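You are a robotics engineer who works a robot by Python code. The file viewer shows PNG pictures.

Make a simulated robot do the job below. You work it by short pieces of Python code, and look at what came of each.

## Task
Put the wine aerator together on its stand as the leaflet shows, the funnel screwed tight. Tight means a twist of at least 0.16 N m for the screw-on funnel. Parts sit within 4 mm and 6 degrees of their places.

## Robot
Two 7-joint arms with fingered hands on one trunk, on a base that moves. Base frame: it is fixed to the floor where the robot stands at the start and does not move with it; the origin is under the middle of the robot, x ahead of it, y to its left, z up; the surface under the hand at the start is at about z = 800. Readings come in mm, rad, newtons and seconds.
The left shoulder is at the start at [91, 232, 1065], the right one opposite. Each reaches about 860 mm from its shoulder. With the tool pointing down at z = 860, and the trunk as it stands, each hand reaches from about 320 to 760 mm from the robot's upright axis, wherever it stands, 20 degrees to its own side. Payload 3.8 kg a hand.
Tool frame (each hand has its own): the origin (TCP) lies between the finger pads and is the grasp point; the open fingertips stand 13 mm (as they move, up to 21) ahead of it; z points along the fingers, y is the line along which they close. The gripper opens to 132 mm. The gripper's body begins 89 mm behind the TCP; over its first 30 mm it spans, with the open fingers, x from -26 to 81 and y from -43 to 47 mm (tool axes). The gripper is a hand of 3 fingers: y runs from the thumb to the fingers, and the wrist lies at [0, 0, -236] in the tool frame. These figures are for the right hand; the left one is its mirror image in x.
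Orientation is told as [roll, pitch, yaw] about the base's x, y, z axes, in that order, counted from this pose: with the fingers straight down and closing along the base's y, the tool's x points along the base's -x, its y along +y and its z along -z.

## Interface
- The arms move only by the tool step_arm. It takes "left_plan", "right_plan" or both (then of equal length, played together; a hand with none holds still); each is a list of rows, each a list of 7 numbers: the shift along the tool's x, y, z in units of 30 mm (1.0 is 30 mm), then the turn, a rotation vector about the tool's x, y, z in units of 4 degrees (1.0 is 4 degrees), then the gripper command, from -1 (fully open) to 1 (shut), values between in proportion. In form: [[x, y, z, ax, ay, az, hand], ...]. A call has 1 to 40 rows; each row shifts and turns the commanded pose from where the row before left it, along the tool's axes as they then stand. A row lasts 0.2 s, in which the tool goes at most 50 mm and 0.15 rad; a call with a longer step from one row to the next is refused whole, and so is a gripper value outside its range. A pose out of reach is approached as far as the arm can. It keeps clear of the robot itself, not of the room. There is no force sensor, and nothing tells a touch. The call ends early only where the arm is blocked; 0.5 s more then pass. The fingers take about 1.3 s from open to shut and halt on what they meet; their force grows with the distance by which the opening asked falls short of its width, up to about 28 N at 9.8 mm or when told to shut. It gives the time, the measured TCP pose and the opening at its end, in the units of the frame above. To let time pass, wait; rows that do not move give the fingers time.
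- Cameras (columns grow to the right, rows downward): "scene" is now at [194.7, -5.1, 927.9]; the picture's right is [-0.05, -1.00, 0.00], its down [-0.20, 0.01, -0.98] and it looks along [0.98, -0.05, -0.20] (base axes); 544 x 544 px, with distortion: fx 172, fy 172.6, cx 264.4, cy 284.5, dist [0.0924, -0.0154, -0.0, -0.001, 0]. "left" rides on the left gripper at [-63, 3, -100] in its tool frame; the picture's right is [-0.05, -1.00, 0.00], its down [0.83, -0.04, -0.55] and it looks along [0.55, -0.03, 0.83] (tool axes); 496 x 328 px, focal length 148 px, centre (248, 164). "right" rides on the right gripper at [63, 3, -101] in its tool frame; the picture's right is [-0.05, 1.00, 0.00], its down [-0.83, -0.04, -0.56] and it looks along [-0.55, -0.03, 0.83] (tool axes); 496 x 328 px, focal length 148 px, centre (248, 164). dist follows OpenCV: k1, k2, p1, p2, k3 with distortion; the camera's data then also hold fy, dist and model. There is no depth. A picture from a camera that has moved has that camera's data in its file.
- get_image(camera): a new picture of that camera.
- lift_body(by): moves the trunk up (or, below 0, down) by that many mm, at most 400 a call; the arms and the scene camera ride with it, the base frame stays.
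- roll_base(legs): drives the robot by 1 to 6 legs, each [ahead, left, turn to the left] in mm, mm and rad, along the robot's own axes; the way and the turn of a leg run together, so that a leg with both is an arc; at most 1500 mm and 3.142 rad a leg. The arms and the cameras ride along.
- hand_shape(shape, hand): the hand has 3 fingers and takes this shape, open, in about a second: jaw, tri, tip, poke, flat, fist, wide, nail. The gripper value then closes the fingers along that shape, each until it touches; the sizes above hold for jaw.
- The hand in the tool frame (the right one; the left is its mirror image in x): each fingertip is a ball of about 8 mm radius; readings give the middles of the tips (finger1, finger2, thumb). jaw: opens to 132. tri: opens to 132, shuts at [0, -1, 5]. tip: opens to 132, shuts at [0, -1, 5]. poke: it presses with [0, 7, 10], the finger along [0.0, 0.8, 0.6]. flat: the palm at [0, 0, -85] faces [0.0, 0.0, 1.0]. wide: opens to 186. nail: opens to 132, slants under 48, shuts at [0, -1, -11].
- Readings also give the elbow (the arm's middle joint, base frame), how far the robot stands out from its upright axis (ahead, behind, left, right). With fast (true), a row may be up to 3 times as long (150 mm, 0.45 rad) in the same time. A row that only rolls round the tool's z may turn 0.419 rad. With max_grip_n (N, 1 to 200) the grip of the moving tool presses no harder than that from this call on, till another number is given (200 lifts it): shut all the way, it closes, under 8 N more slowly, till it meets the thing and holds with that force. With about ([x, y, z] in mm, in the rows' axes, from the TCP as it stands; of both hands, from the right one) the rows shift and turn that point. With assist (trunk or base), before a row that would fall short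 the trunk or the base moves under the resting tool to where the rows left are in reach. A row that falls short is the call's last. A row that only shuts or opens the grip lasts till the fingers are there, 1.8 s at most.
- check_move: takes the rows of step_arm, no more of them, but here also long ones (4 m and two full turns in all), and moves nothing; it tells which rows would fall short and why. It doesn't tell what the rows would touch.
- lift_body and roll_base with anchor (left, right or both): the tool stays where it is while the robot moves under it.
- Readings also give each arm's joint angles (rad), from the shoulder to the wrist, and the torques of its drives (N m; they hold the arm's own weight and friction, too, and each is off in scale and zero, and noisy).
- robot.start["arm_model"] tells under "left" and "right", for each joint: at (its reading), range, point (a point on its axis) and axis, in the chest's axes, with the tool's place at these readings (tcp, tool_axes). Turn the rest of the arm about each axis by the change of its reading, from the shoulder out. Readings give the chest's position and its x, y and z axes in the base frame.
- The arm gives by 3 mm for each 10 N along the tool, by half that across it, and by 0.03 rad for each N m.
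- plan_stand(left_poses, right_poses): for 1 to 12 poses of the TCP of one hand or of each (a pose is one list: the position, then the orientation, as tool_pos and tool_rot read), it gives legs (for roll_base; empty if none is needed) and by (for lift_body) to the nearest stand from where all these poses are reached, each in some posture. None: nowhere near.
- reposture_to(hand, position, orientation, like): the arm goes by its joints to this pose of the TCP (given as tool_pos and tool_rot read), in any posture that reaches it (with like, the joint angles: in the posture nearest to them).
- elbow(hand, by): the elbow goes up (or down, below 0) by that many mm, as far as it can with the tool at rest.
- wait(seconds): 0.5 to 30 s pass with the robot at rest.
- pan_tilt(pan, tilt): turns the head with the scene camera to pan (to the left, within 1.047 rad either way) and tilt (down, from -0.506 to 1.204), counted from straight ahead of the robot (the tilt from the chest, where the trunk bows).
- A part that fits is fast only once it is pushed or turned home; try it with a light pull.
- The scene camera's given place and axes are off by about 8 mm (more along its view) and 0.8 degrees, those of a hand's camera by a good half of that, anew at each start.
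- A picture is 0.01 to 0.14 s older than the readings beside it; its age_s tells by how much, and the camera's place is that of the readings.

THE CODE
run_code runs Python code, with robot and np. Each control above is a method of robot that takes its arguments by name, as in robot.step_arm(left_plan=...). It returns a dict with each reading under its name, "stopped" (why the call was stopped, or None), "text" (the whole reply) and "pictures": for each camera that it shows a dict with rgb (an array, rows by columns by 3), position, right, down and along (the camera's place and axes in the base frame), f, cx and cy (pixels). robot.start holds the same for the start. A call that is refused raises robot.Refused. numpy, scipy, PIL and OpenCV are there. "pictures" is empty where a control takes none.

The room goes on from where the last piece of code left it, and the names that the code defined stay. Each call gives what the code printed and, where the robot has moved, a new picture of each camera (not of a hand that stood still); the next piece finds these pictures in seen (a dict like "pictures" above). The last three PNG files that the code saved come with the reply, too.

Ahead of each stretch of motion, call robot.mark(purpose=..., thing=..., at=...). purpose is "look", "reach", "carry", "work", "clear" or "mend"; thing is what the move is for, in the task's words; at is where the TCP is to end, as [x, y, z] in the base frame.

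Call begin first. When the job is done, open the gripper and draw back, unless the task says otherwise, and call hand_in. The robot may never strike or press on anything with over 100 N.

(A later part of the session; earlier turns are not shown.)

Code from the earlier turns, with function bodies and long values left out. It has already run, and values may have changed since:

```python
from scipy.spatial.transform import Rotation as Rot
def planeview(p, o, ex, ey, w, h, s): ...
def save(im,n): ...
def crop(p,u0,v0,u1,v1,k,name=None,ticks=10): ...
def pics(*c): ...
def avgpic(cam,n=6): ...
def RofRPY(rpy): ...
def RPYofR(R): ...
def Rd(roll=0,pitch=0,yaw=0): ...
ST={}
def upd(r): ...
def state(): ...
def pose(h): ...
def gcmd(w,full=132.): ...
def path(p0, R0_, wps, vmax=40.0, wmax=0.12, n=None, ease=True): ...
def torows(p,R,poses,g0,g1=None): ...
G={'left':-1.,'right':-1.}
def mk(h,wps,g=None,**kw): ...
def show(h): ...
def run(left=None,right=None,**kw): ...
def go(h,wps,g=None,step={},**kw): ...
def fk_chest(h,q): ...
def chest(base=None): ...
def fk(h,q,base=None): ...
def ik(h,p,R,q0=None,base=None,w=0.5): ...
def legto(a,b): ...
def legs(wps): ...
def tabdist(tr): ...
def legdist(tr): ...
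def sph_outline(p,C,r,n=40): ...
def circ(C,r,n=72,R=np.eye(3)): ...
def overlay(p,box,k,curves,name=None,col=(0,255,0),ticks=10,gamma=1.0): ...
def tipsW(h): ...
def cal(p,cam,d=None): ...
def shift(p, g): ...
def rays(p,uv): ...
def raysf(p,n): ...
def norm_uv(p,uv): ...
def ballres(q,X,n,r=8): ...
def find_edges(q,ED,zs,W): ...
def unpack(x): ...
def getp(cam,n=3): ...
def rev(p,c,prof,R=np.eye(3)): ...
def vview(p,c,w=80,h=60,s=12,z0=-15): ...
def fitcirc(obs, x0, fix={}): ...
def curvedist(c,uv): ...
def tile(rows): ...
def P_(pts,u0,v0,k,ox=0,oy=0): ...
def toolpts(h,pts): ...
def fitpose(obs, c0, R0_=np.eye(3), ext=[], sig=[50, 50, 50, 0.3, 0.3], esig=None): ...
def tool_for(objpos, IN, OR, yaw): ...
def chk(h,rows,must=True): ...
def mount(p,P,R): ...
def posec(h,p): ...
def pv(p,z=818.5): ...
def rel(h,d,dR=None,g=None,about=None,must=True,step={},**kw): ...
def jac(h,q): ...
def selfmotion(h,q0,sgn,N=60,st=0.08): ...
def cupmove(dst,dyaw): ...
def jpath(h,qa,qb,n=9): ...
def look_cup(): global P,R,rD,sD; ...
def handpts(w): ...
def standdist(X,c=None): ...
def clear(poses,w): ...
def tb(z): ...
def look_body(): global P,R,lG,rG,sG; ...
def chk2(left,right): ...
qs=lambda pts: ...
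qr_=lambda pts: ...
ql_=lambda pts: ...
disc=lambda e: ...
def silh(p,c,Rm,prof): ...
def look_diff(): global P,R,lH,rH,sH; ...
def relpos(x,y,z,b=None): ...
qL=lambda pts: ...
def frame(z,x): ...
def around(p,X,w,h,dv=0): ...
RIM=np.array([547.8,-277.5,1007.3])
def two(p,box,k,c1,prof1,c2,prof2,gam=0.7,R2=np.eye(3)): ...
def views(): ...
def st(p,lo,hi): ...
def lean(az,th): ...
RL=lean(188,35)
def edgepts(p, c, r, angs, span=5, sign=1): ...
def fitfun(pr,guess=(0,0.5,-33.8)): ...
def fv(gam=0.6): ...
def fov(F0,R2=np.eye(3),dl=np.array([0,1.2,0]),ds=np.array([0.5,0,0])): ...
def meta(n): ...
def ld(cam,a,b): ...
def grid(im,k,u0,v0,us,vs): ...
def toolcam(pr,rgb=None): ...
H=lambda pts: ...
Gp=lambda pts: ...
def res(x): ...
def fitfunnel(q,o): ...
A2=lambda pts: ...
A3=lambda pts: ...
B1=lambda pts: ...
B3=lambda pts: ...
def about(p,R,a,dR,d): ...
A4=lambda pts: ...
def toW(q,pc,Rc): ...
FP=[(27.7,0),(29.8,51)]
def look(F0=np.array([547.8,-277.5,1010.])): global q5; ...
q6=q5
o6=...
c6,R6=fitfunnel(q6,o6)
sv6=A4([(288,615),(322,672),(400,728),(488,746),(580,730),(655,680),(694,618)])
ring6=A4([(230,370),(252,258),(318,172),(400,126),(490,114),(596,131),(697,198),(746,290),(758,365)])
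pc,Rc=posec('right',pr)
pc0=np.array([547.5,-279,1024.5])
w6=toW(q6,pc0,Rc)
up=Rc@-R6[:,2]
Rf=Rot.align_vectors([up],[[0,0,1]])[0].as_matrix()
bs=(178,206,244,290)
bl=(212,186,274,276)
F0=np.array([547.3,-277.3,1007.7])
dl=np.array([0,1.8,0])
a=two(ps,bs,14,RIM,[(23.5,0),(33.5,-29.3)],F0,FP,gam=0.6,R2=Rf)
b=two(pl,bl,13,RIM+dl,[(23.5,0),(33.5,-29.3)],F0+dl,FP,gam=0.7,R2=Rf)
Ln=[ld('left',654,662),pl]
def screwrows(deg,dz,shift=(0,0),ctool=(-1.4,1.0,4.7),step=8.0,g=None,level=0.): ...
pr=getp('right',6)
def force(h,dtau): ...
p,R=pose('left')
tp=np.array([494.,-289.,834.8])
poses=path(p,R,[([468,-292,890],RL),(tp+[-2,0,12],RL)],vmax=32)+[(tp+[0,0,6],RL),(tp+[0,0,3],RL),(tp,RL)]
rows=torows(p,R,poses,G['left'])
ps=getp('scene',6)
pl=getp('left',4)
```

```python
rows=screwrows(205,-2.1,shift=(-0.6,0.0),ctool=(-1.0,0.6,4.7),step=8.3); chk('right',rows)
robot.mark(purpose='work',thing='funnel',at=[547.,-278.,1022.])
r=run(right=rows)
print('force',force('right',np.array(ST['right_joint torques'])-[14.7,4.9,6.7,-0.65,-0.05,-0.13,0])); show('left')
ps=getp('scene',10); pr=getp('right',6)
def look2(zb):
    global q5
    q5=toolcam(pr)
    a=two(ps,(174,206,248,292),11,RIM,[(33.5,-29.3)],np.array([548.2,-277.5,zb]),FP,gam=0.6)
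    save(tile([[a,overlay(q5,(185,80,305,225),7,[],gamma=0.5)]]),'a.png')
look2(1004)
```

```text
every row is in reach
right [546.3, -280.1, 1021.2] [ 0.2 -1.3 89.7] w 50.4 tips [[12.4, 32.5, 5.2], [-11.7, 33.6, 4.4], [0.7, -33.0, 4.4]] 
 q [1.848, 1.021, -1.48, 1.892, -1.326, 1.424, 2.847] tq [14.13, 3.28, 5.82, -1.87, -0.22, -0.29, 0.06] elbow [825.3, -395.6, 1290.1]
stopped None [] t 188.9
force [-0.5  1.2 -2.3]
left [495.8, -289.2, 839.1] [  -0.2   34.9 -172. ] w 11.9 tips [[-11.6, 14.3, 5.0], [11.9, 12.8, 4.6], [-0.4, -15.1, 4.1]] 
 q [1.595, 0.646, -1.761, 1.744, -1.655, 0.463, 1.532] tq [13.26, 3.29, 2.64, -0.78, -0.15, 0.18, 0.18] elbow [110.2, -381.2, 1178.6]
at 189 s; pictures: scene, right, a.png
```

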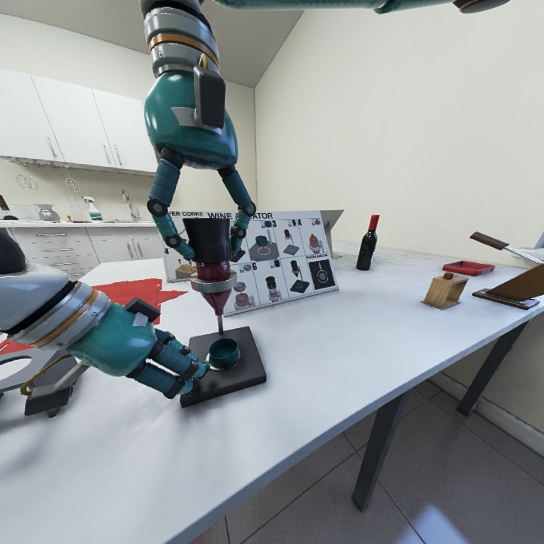

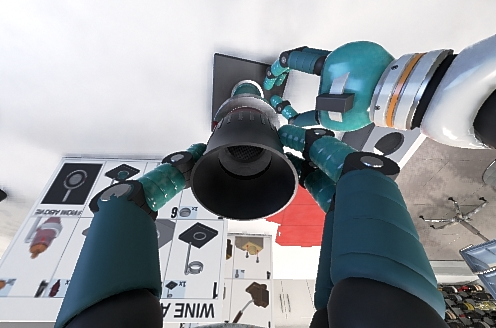

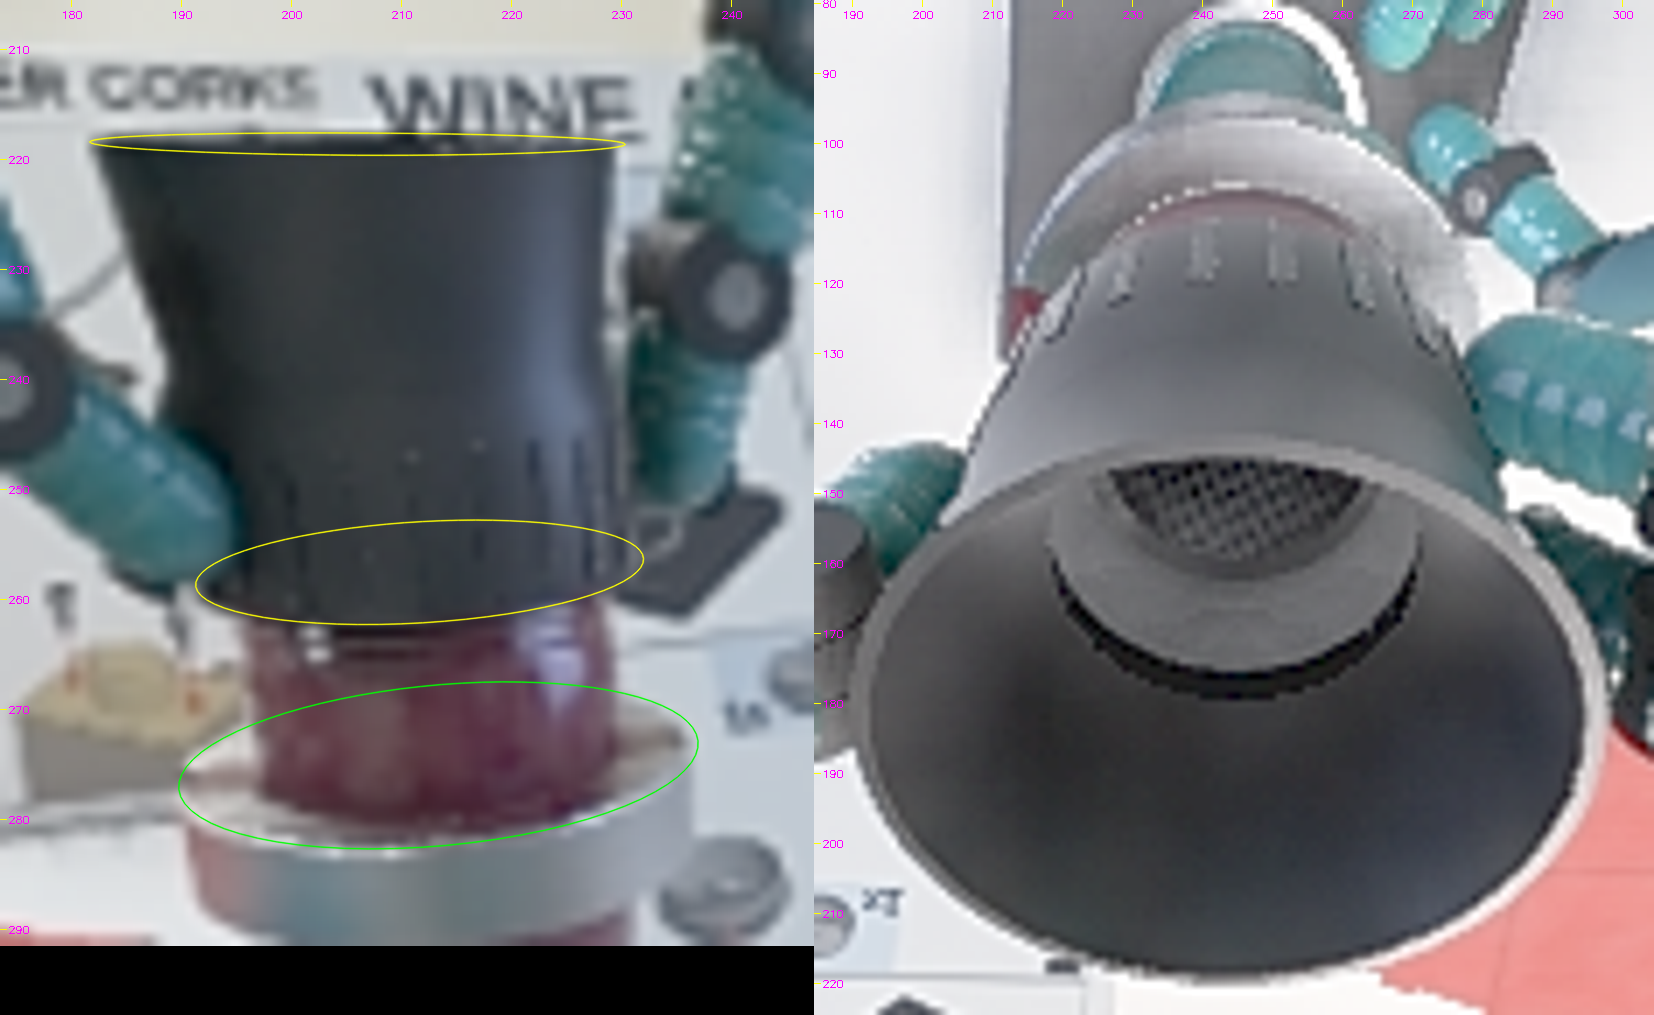

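```python
def rollrows(deg,dz,g,vmax=23.,ease=(0.3,0.7)):
    n=int(np.ceil(abs(deg)/vmax-2*sum(ease)))
    w=np.array(list(ease)+[1]*max(n,1)+list(ease[::-1])); w=w/w.sum()
    return [[0,0,float(dz*k/30),0,0,float(deg*k/4),float(g)] for k in w]
CT=[-0.8,0.6,4.7]
go_=gcmd(67)
p,R=pose('right')
lv=R.T@Rot.align_vectors([[0,0,-1]],[R[:,2]])[0].as_rotvec()/np.radians(4)
rows=[[0,0,0,0,0,0,go_],[0,0,0,float(lv[0]),float(lv[1]),-1.0,go_]]+rollrows(-318,0,go_,ease=(0.6,))
rows[-1][5]+=0.0
print(len(rows),lv); 
t=robot.check_move(right_plan=rows,about=CT)['text']; print(t.split('\n')[0]); assert t.startswith('every row')
robot.mark(purpose='work',thing='funnel',at=[546.,-278.,1021.])
r=run(right=rows,about=CT)
ps=getp('scene',8); pr=getp('right',6); look2(1004); show('left')
```

```text
17 [0.06 0.32 0.  ]
every row is in reach
right [545.7, -280.4, 1021.3] [-0.2 -0.2 51.9] w 66.1 tips [[11.5, 41.2, 4.9], [-12.5, 40.9, 5.2], [-0.2, -42.3, 4.0]] 
 q [1.6, 0.951, -1.155, 1.866, -1.45, 1.655, -2.744] tq [15.71, 4.65, 6.75, -0.68, 0.12, 0.01, -0.03] elbow [820.8, -386.0, 1228.1]
stopped None [] t 193.6
left [495.9, -289.2, 839.2] [  -0.1   34.9 -171.9] w 12.0 tips [[-11.6, 14.3, 5.0], [11.9, 12.8, 4.6], [-0.4, -15.1, 4.1]] 
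 q [1.59, 0.644, -1.761, 1.738, -1.646, 0.461, 1.525] tq [13.27, 3.93, 2.71, -0.7, -0.04, 0.21, 0.09] elbow [108.8, -377.5, 1180.0]
at 194 s; pictures: scene, right, a.png
```

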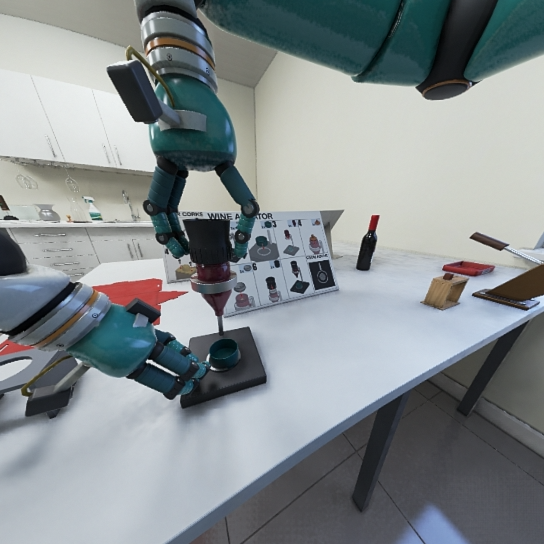

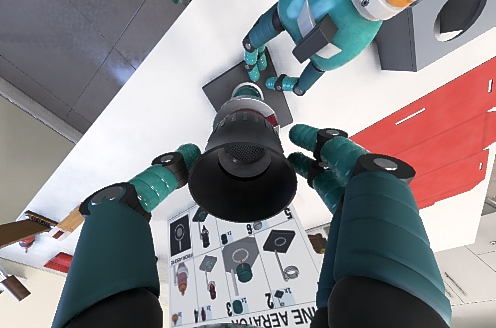

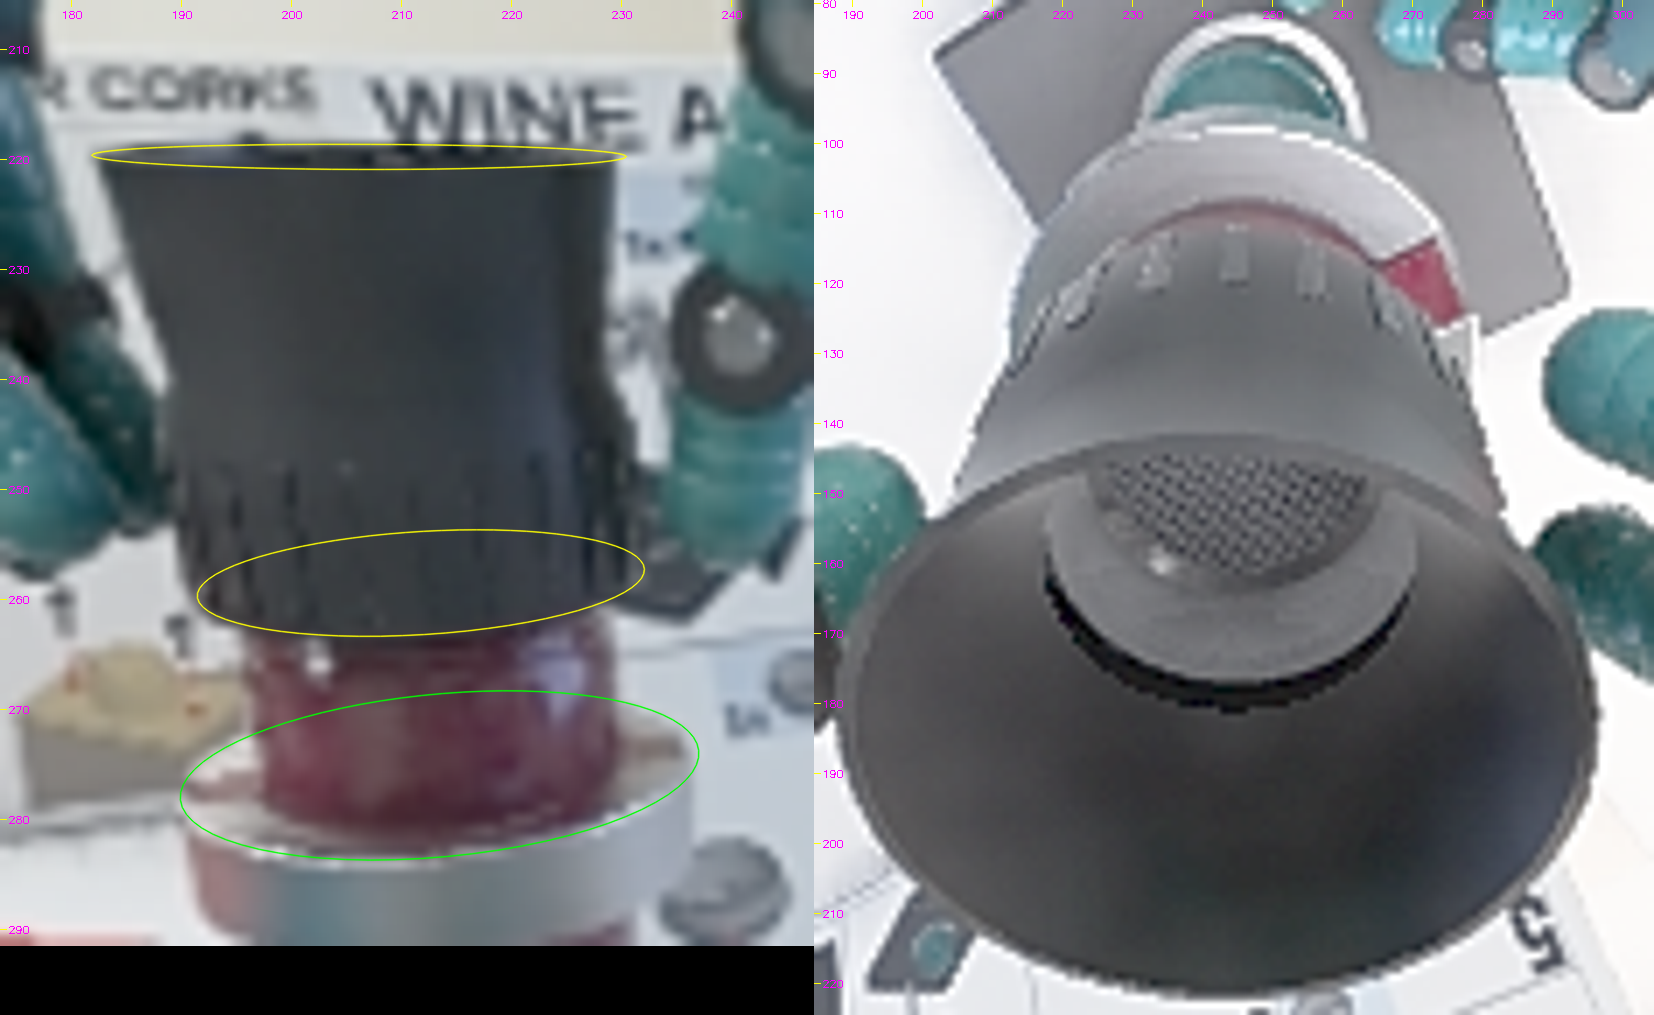

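```python
robot.mark(purpose='work',thing='funnel',at=[546.5,-279.,1018.])
r=run(right=[[-1.1/30,-0.8/30,0,0,0,0,gcmd(60)],[0,0,0,0,0,0,1.0]],max_grip_n=6)
assert 46<ST['right_gripper_width']<56
pr=getp('right',4); qa=toolcam(pr)
CT=[-0.9,0.7,4.7]
rows=rollrows(318,3.3,1.0,vmax=14,ease=(0.3,0.7))
t=robot.check_move(right_plan=rows,about=CT)['text']; print(len(rows),t.split('\n')[0]); assert t.startswith('every row')
r=run(right=rows,about=CT); show('left')
ps=getp('scene',8); pr=getp('right',6); look2(1000.7)
save(tile([[overlay(qa,(195,84,295,190),8,[],gamma=0.5),overlay(q5,(195,84,295,190),8,[],gamma=0.5)]]),'b.png')
```

```text
right [547.1, -278.9, 1021.2] [-0.1 -0.2 51.7] w 50.2 tips [[12.3, 34.4, 5.5], [-11.8, 35.0, 5.5], [0.3, -33.0, 4.0]] 
 q [1.599, 0.958, -1.155, 1.866, -1.45, 1.655, -2.747] tq [15.37, 4.51, 6.87, -0.85, 0.02, 0.14, -0.02] elbow [823.5, -386.4, 1230.4]
stopped None [] t 195.0
25 every row is in reach
right [547.8, -277.5, 1018.6] [-0.1 -0.3 93.5] w 49.7 tips [[12.3, 34.4, 5.5], [-12.2, 33.8, 4.7], [0.3, -33.0, 4.0]] 
 q [1.826, 1.009, -1.47, 1.871, -1.325, 1.438, 2.768] tq [15.01, 4.29, 6.15, -1.01, 0.07, -0.02, 0.01] elbow [819.9, -396.1, 1285.6]
stopped None [] t 200.4
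left [496.3, -288.9, 838.7] [  -0.1   35.  -171.9] w 12.9 tips [[-11.7, 16.0, 5.0], [11.9, 12.8, 4.6], [-0.4, -15.1, 4.1]] 
 q [1.588, 0.642, -1.761, 1.737, -1.649, 0.459, 1.527] tq [13.54, 4.32, 2.59, -0.56, -0.13, 0.34, 0.14] elbow [110.1, -379.1, 1178.7]
at 200 s; pictures: scene, right, a.png, b.png
```

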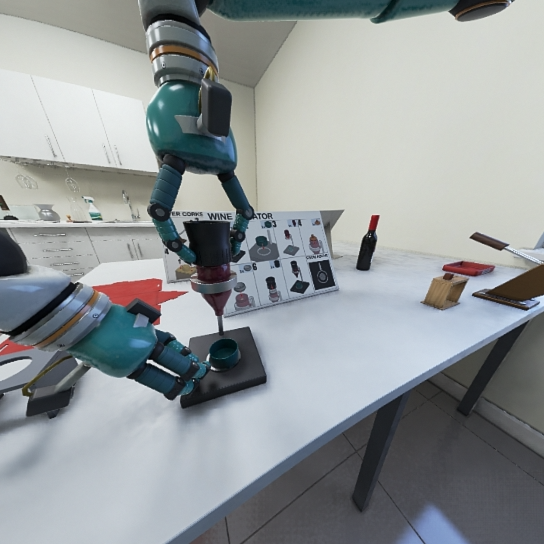

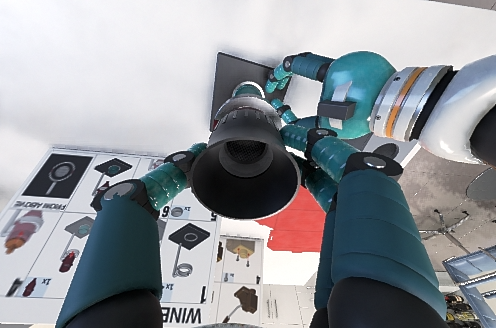

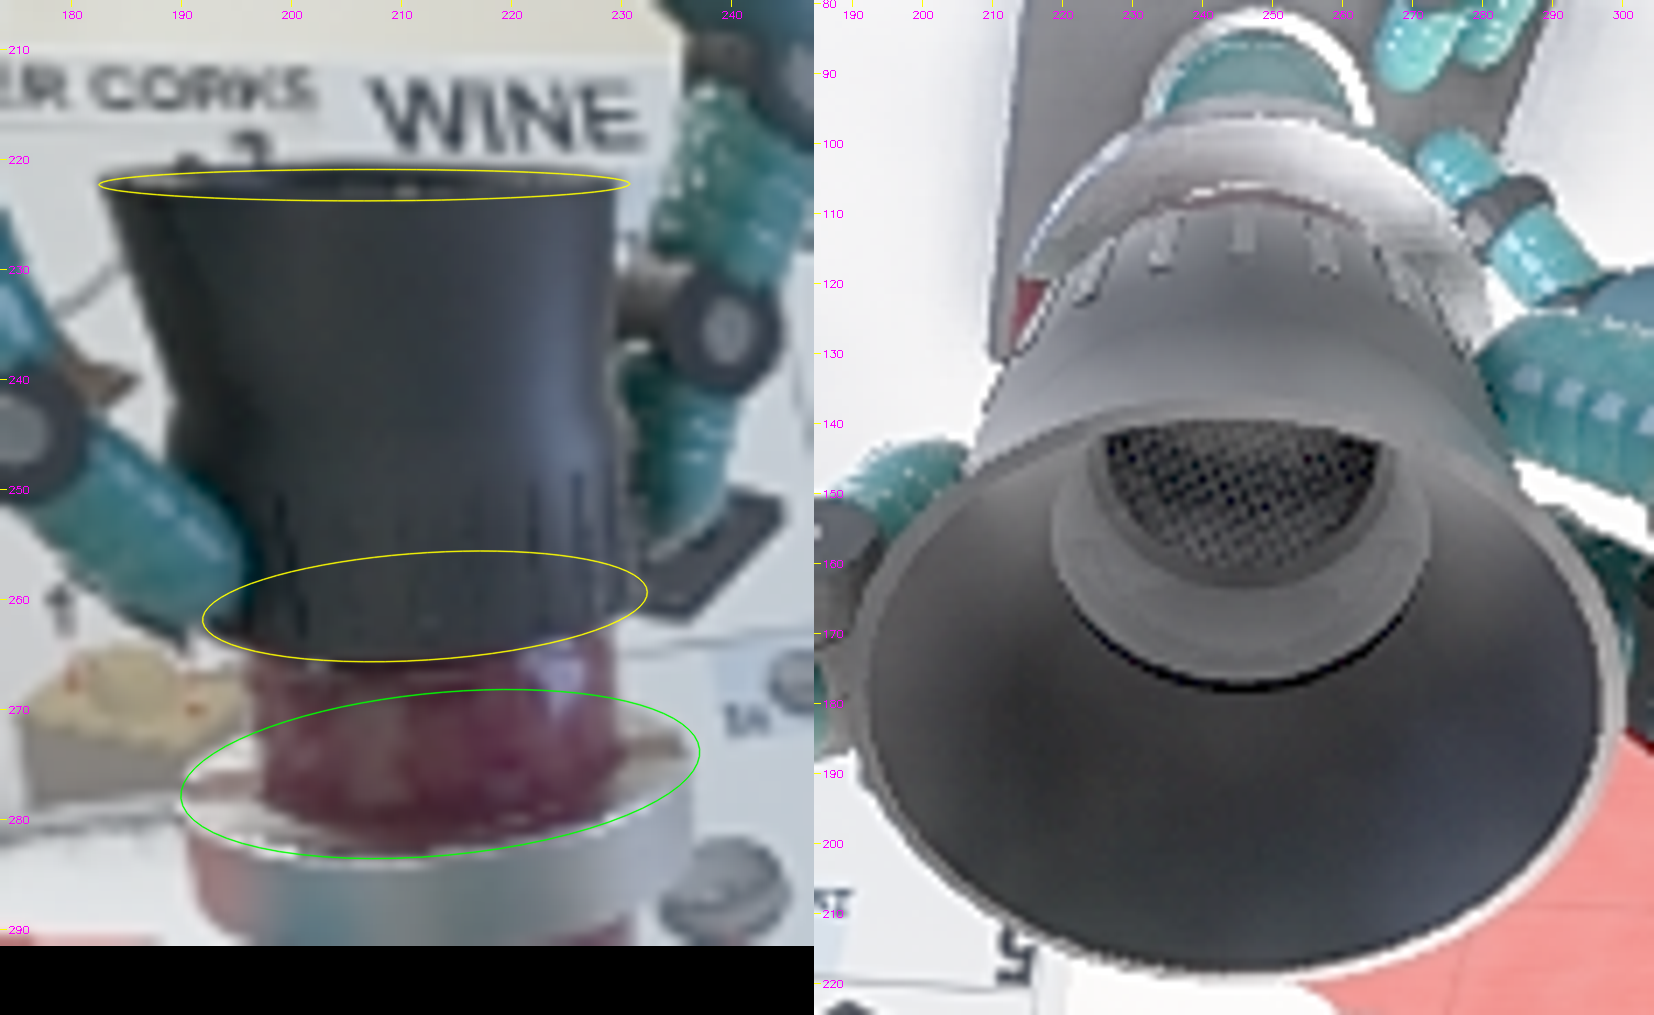

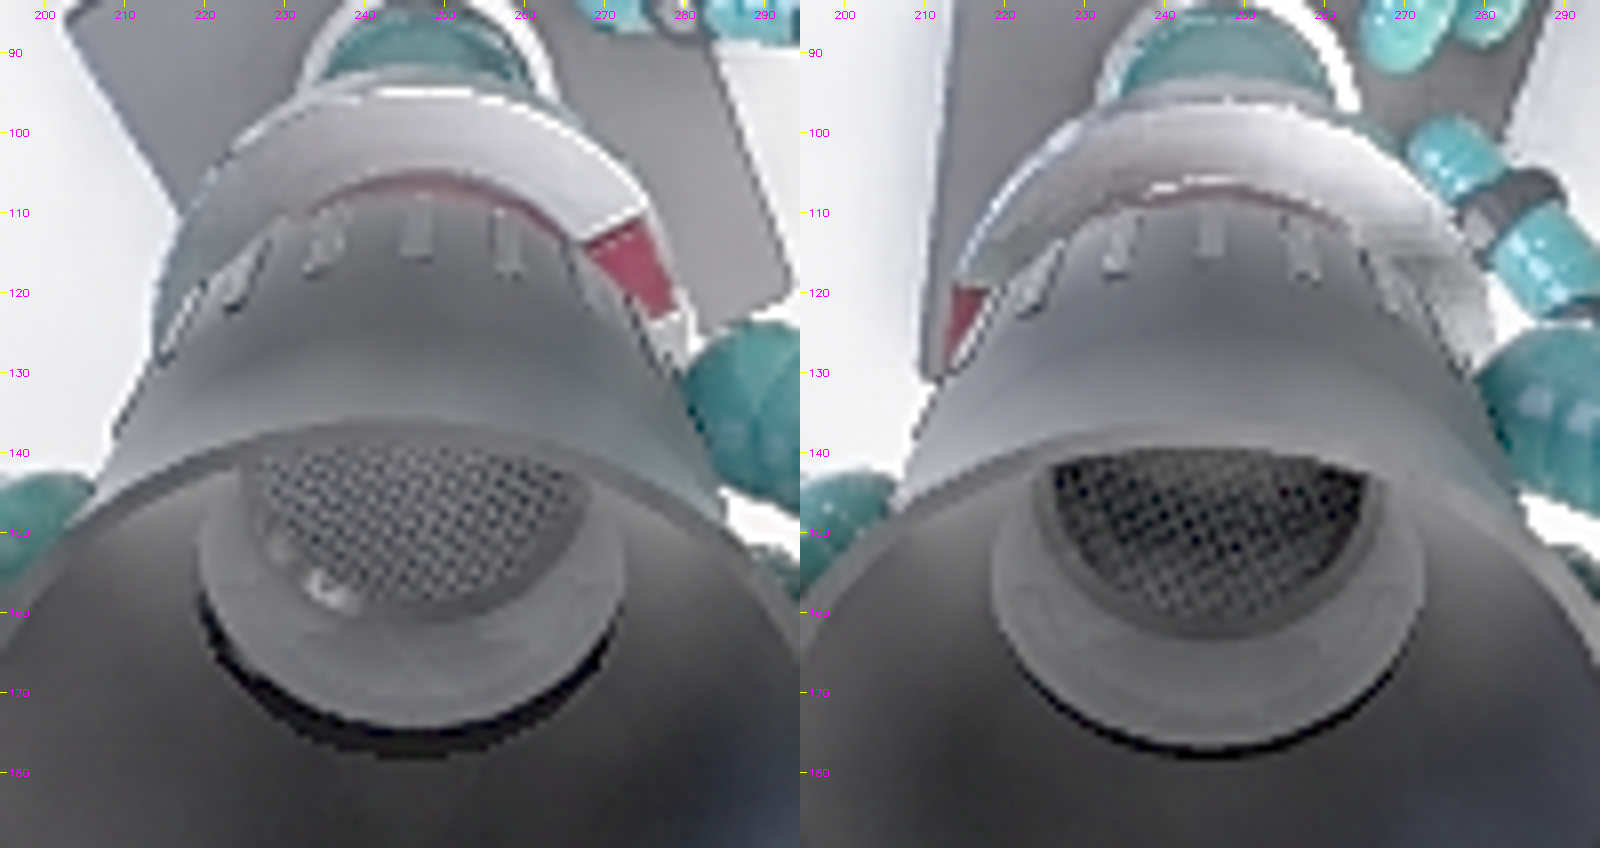

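```python
robot.mark(purpose='work',thing='funnel',at=[547.,-278.,1017.])
rows=[[0,0,0,0,0,0,go_]]+rollrows(-290,0,go_,ease=(0.3,0.7))
t=robot.check_move(right_plan=rows,about=CT)['text']; print(len(rows),t.split('\n')[0]); assert t.startswith('every row')
r=run(right=rows,about=CT)
pr=getp('right',4); qb=toolcam(pr)
e=edgepts(qb,np.array([-0.5,0.7,-34.]),29.9,np.r_[100:261:8],span=3)
save(overlay(qb,(180,84,310,228),7,rev(qb,[-0.8,0.7,17.3],[(28.3,0),(30,-50.6),(19.1,-21.1)]),gamma=0.5),'a.png')
```

```text
16 every row is in reach
right [546.9, -279.4, 1017.8] [ 0.1 -0.2 23.7] w 66.3 tips [[12.6, 41.2, 5.6], [-11.7, 41.2, 5.0], [-0.1, -42.7, 3.4]] 
 q [1.621, 0.965, -1.187, 1.873, -1.44, 1.627, -2.255] tq [15.29, 4.16, 6.86, -0.66, 0.0, -0.13, 0.03] elbow [825.9, -389.2, 1231.3]
stopped None [] t 204.8
at 205 s; pictures: scene, right, a.png
```

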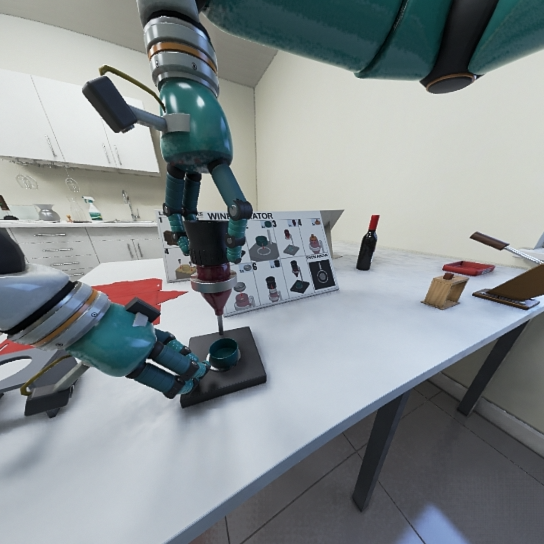

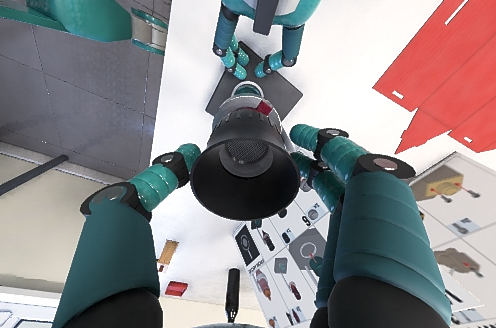

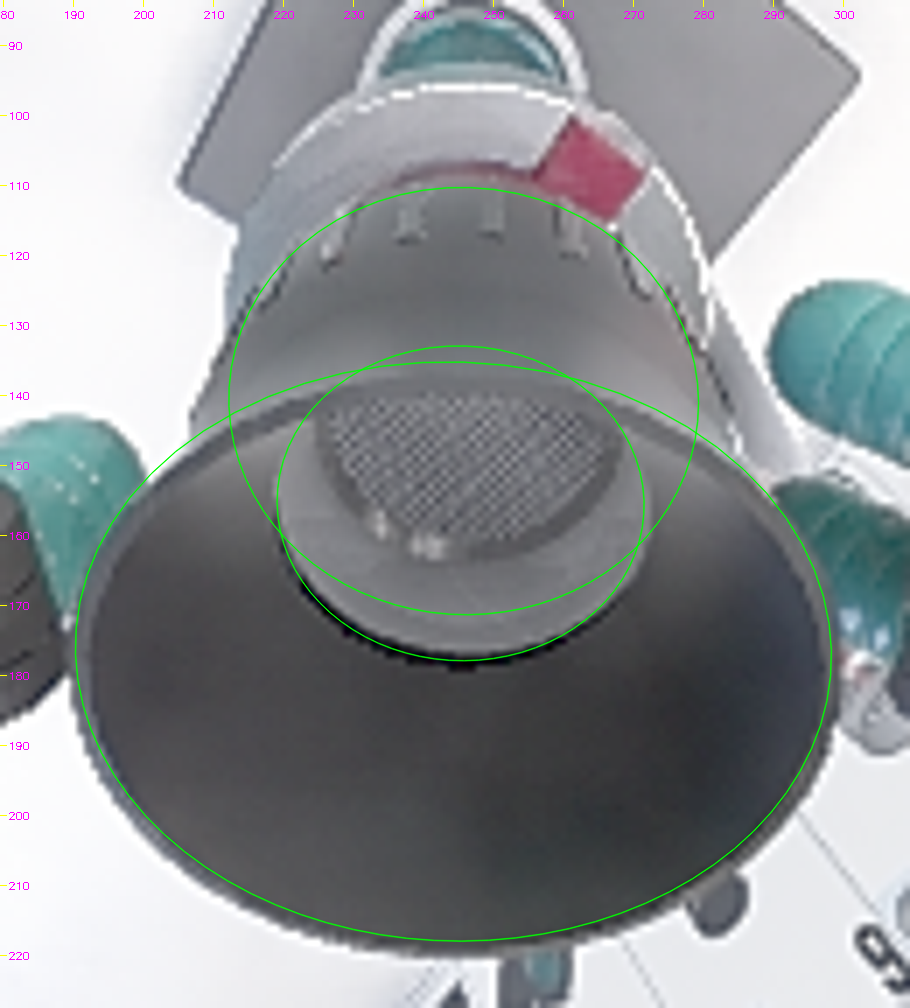

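```python
r=run(right=[[0,0,0,0,0,0,1.0]],max_grip_n=6)
assert 46<ST['right_gripper_width']<56
pr=getp('right',4); qa=toolcam(pr)
tot=0; log=[]
for deg in (60,45,45,45,45):
    rows=rollrows(deg,3.6*deg/360,1.0,vmax=12,ease=(0.5,))
    r=upd(robot.step_arm(right_plan=rows,about=CT)); tot+=deg
    t7=ST['right_joint torques'][6]; log.append((tot,t7)); print(tot,ST['right_joint torques'],np.degrees(ST['right_tool_rot']).round(1),ST['right_joint angles'][6],r['stopped'])
    if abs(t7)>0.11 or r['stopped']: break
show('right'); show('left')
ps=getp('scene',8); pr=getp('right',6); look2(999.5)
save(tile([[overlay(qa,(195,84,295,190),8,[],gamma=0.5),overlay(q5,(195,84,295,190),8,[],gamma=0.5)]]),'b.png')
```

```text
right [546.9, -279.3, 1017.4] [ 0.2 -0.1 23.6] w 50.2 tips [[11.5, 34.1, 5.4], [-12.4, 33.0, 5.5], [-0.4, -33.0, 4.0]] 
 q [1.621, 0.965, -1.189, 1.873, -1.442, 1.627, -2.251] tq [15.08, 5.13, 7.13, -0.4, 0.04, -0.19, -0.02] elbow [825.9, -389.2, 1231.3]
stopped None [] t 206.1
60 [15.83, 5.26, 7.22, -1.17, -0.41, 0.04, 0.0] [ -0.2  -0.3 -36.3] -1.223 None
105 [14.42, 5.58, 6.61, -1.46, -0.38, 0.14, 0.03] [ -0.1   0.1 -81.5] -0.44 None
150 [14.22, 6.09, 5.4, -1.22, -0.16, 0.55, 0.06] [   0.1    0.2 -126.6] 0.344 None
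195 [15.13, 5.58, 6.14, -0.72, -0.01, 0.5, -0.01] [   0.1    0.1 -171.5] 1.122 None
240 [14.57, 5.63, 5.88, -1.16, -0.15, 0.52, 0.05] [  0.1  -0.1 143.4] 1.899 None
right [546.3, -277.6, 1017.0] [  0.1  -0.1 143.4] w 50.5 tips [[12.9, 34.5, 5.6], [-11.1, 32.8, 4.8], [0.3, -34.1, 4.2]] 
 q [1.777, 1.004, -1.414, 1.866, -1.347, 1.471, 1.899] tq [14.57, 5.63, 5.88, -1.16, -0.15, 0.52, 0.05] elbow [824.7, -395.4, 1278.5]
left [495.3, -289.3, 838.9] [  -0.1   35.2 -171.8] w 12.1 tips [[-12.7, 13.8, 5.0], [11.9, 12.8, 4.6], [-0.4, -15.1, 4.1]] 
 q [1.588, 0.642, -1.761, 1.738, -1.651, 0.459, 1.529] tq [13.5, 5.05, 2.53, -0.85, -0.13, 0.52, 0.1] elbow [109.8, -384.3, 1180.0]
at 213 s; pictures: scene, right, a.png, b.png
```

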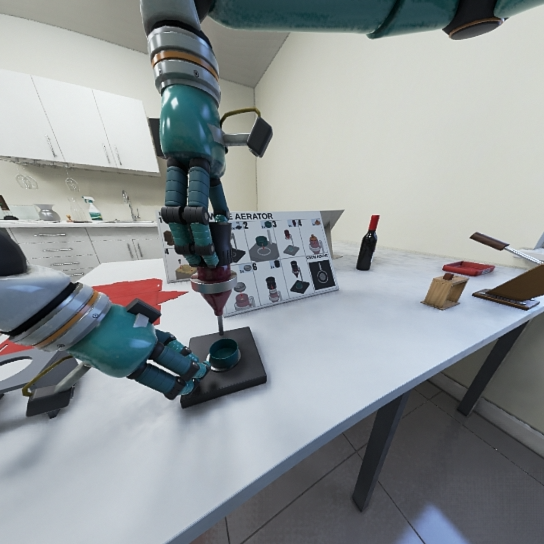

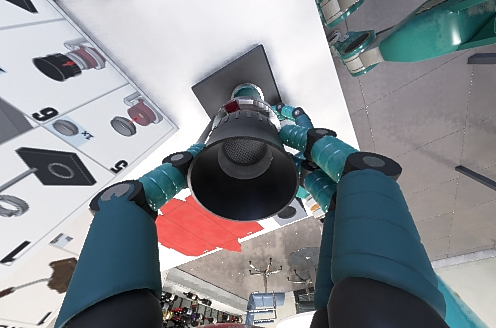

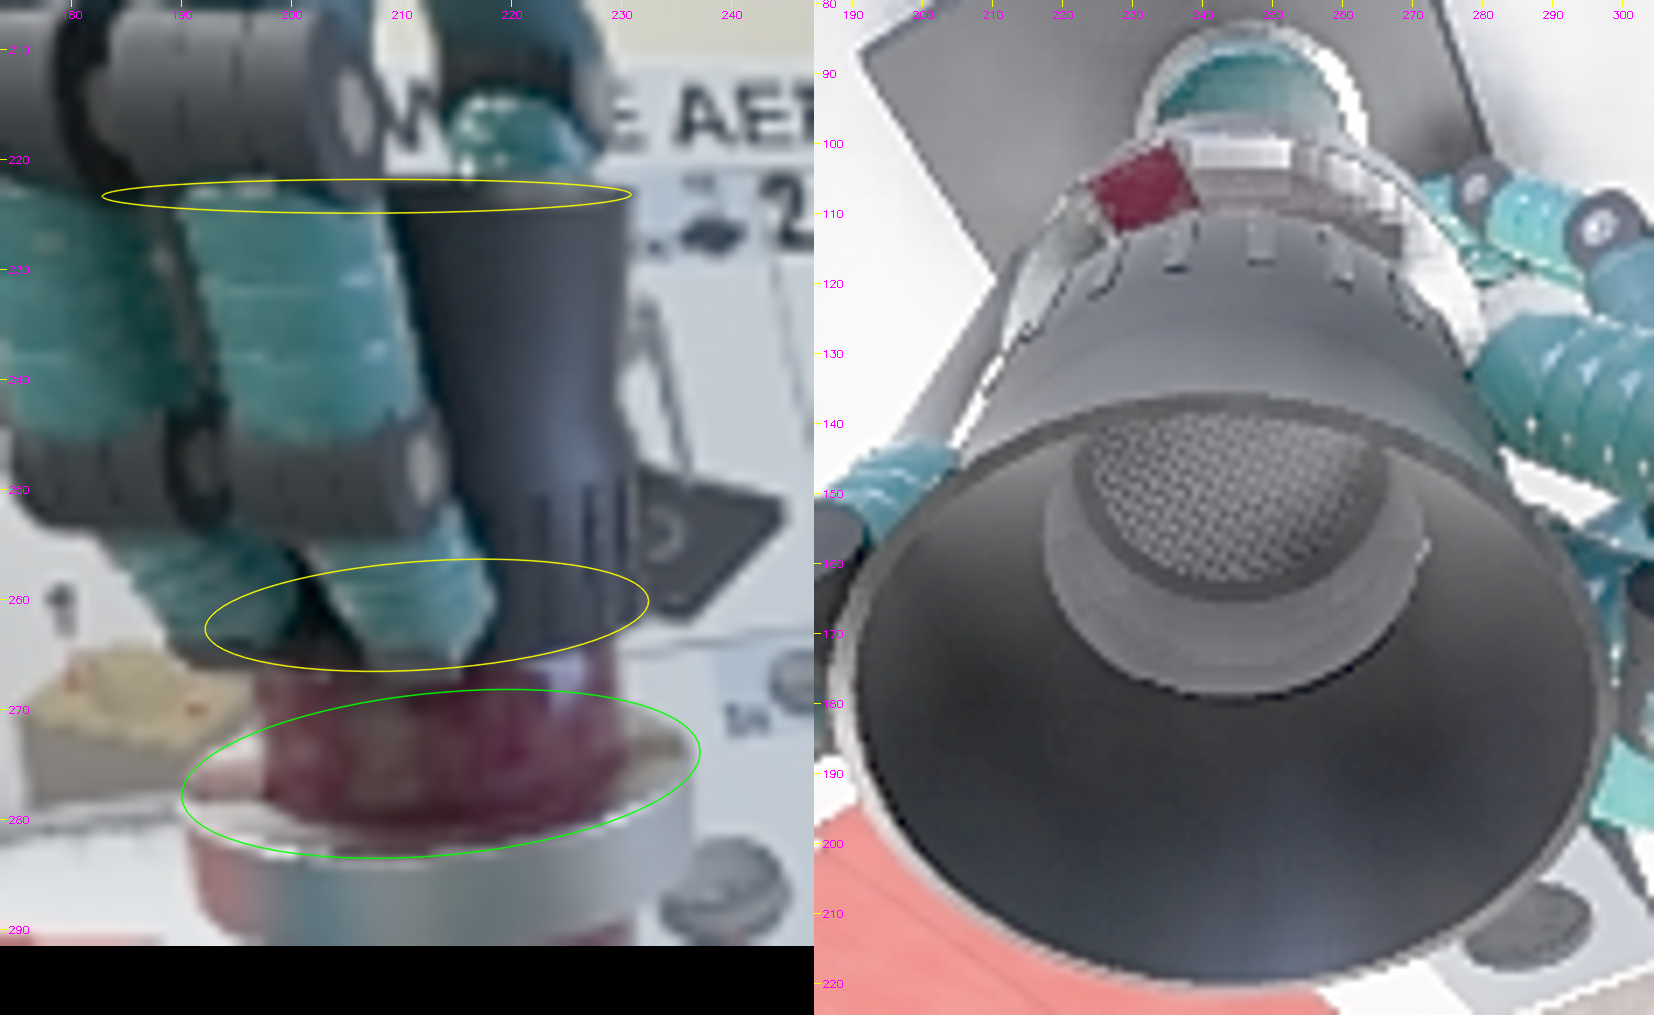

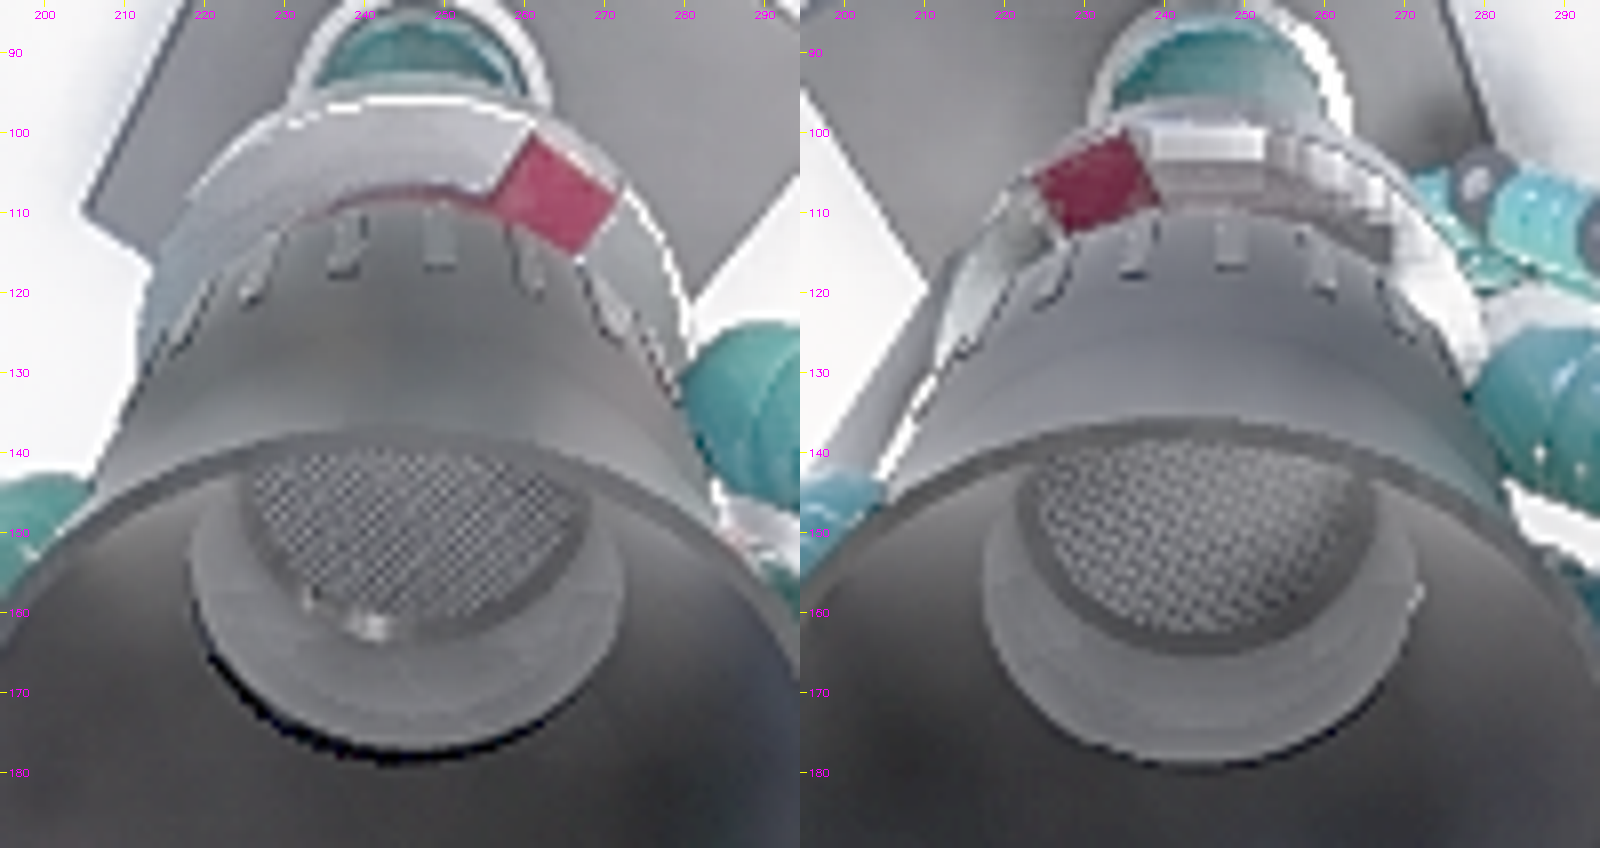

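```python
F=force('right',np.array(ST['right_joint torques'])-[14.7,4.9,6.7,-0.65,-0.05,-0.13,0]); print(F)
p,R=pose('right'); sh=R.T@np.array([-0.2*F[0],-0.2*F[1],0])
for i,deg in enumerate((30,28)):
    rows=rollrows(deg,0.15,1.0,vmax=11,ease=(0.6,))
    if i==0: rows[0][0]=float(sh[0]/30); rows[0][1]=float(sh[1]/30)
    t=robot.check_move(right_plan=rows,about=CT)['text']; assert t.startswith('every row'),t
    r=upd(robot.step_arm(right_plan=rows,about=CT)); tot+=deg
    t7=ST['right_joint torques'][6]; log.append((tot,t7)); print(tot,ST['right_joint torques'],np.degrees(ST['right_tool_rot']).round(1),ST['right_joint angles'][6],r['stopped'])
    if abs(t7)>0.2 or r['stopped']: break
show('right'); show('left'); qc=q5
ps=getp('scene',8); pr=getp('right',6); look2(998.5)
save(tile([[overlay(qc,(195,84,295,190),8,[],gamma=0.5),overlay(q5,(195,84,295,190),8,[],gamma=0.5)]]),'b.png')
```

```text
[ 2.8 -0.3  0.5]
270 [14.33, 3.92, 5.68, -0.57, 0.07, 0.24, 0.04] [ -0.1  -0.2 113.7] 2.423 None
298 [14.74, 4.92, 6.66, -1.39, 0.02, 0.09, 0.03] [ 0.  -0.2 85.7] 2.908 None
right [547.0, -278.3, 1015.3] [ 0.  -0.2 85.7] w 50.1 tips [[12.9, 34.5, 5.6], [-11.1, 32.8, 4.8], [0.3, -34.1, 4.2]] 
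 q [1.817, 1.005, -1.468, 1.871, -1.332, 1.436, 2.908] tq [14.74, 4.92, 6.66, -1.39, 0.02, 0.09, 0.03] elbow [819.5, -391.9, 1285.0]
left [495.2, -289.4, 839.2] [  -0.1   35.  -171.8] w 11.4 tips [[-12.7, 13.8, 5.0], [11.9, 12.8, 4.6], [-0.4, -15.1, 4.1]] 
 q [1.59, 0.644, -1.761, 1.738, -1.649, 0.459, 1.527] tq [13.33, 4.08, 2.52, -0.94, -0.18, 0.39, 0.1] elbow [109.8, -384.3, 1180.0]
at 216 s; pictures: scene, right, a.png, b.png
```

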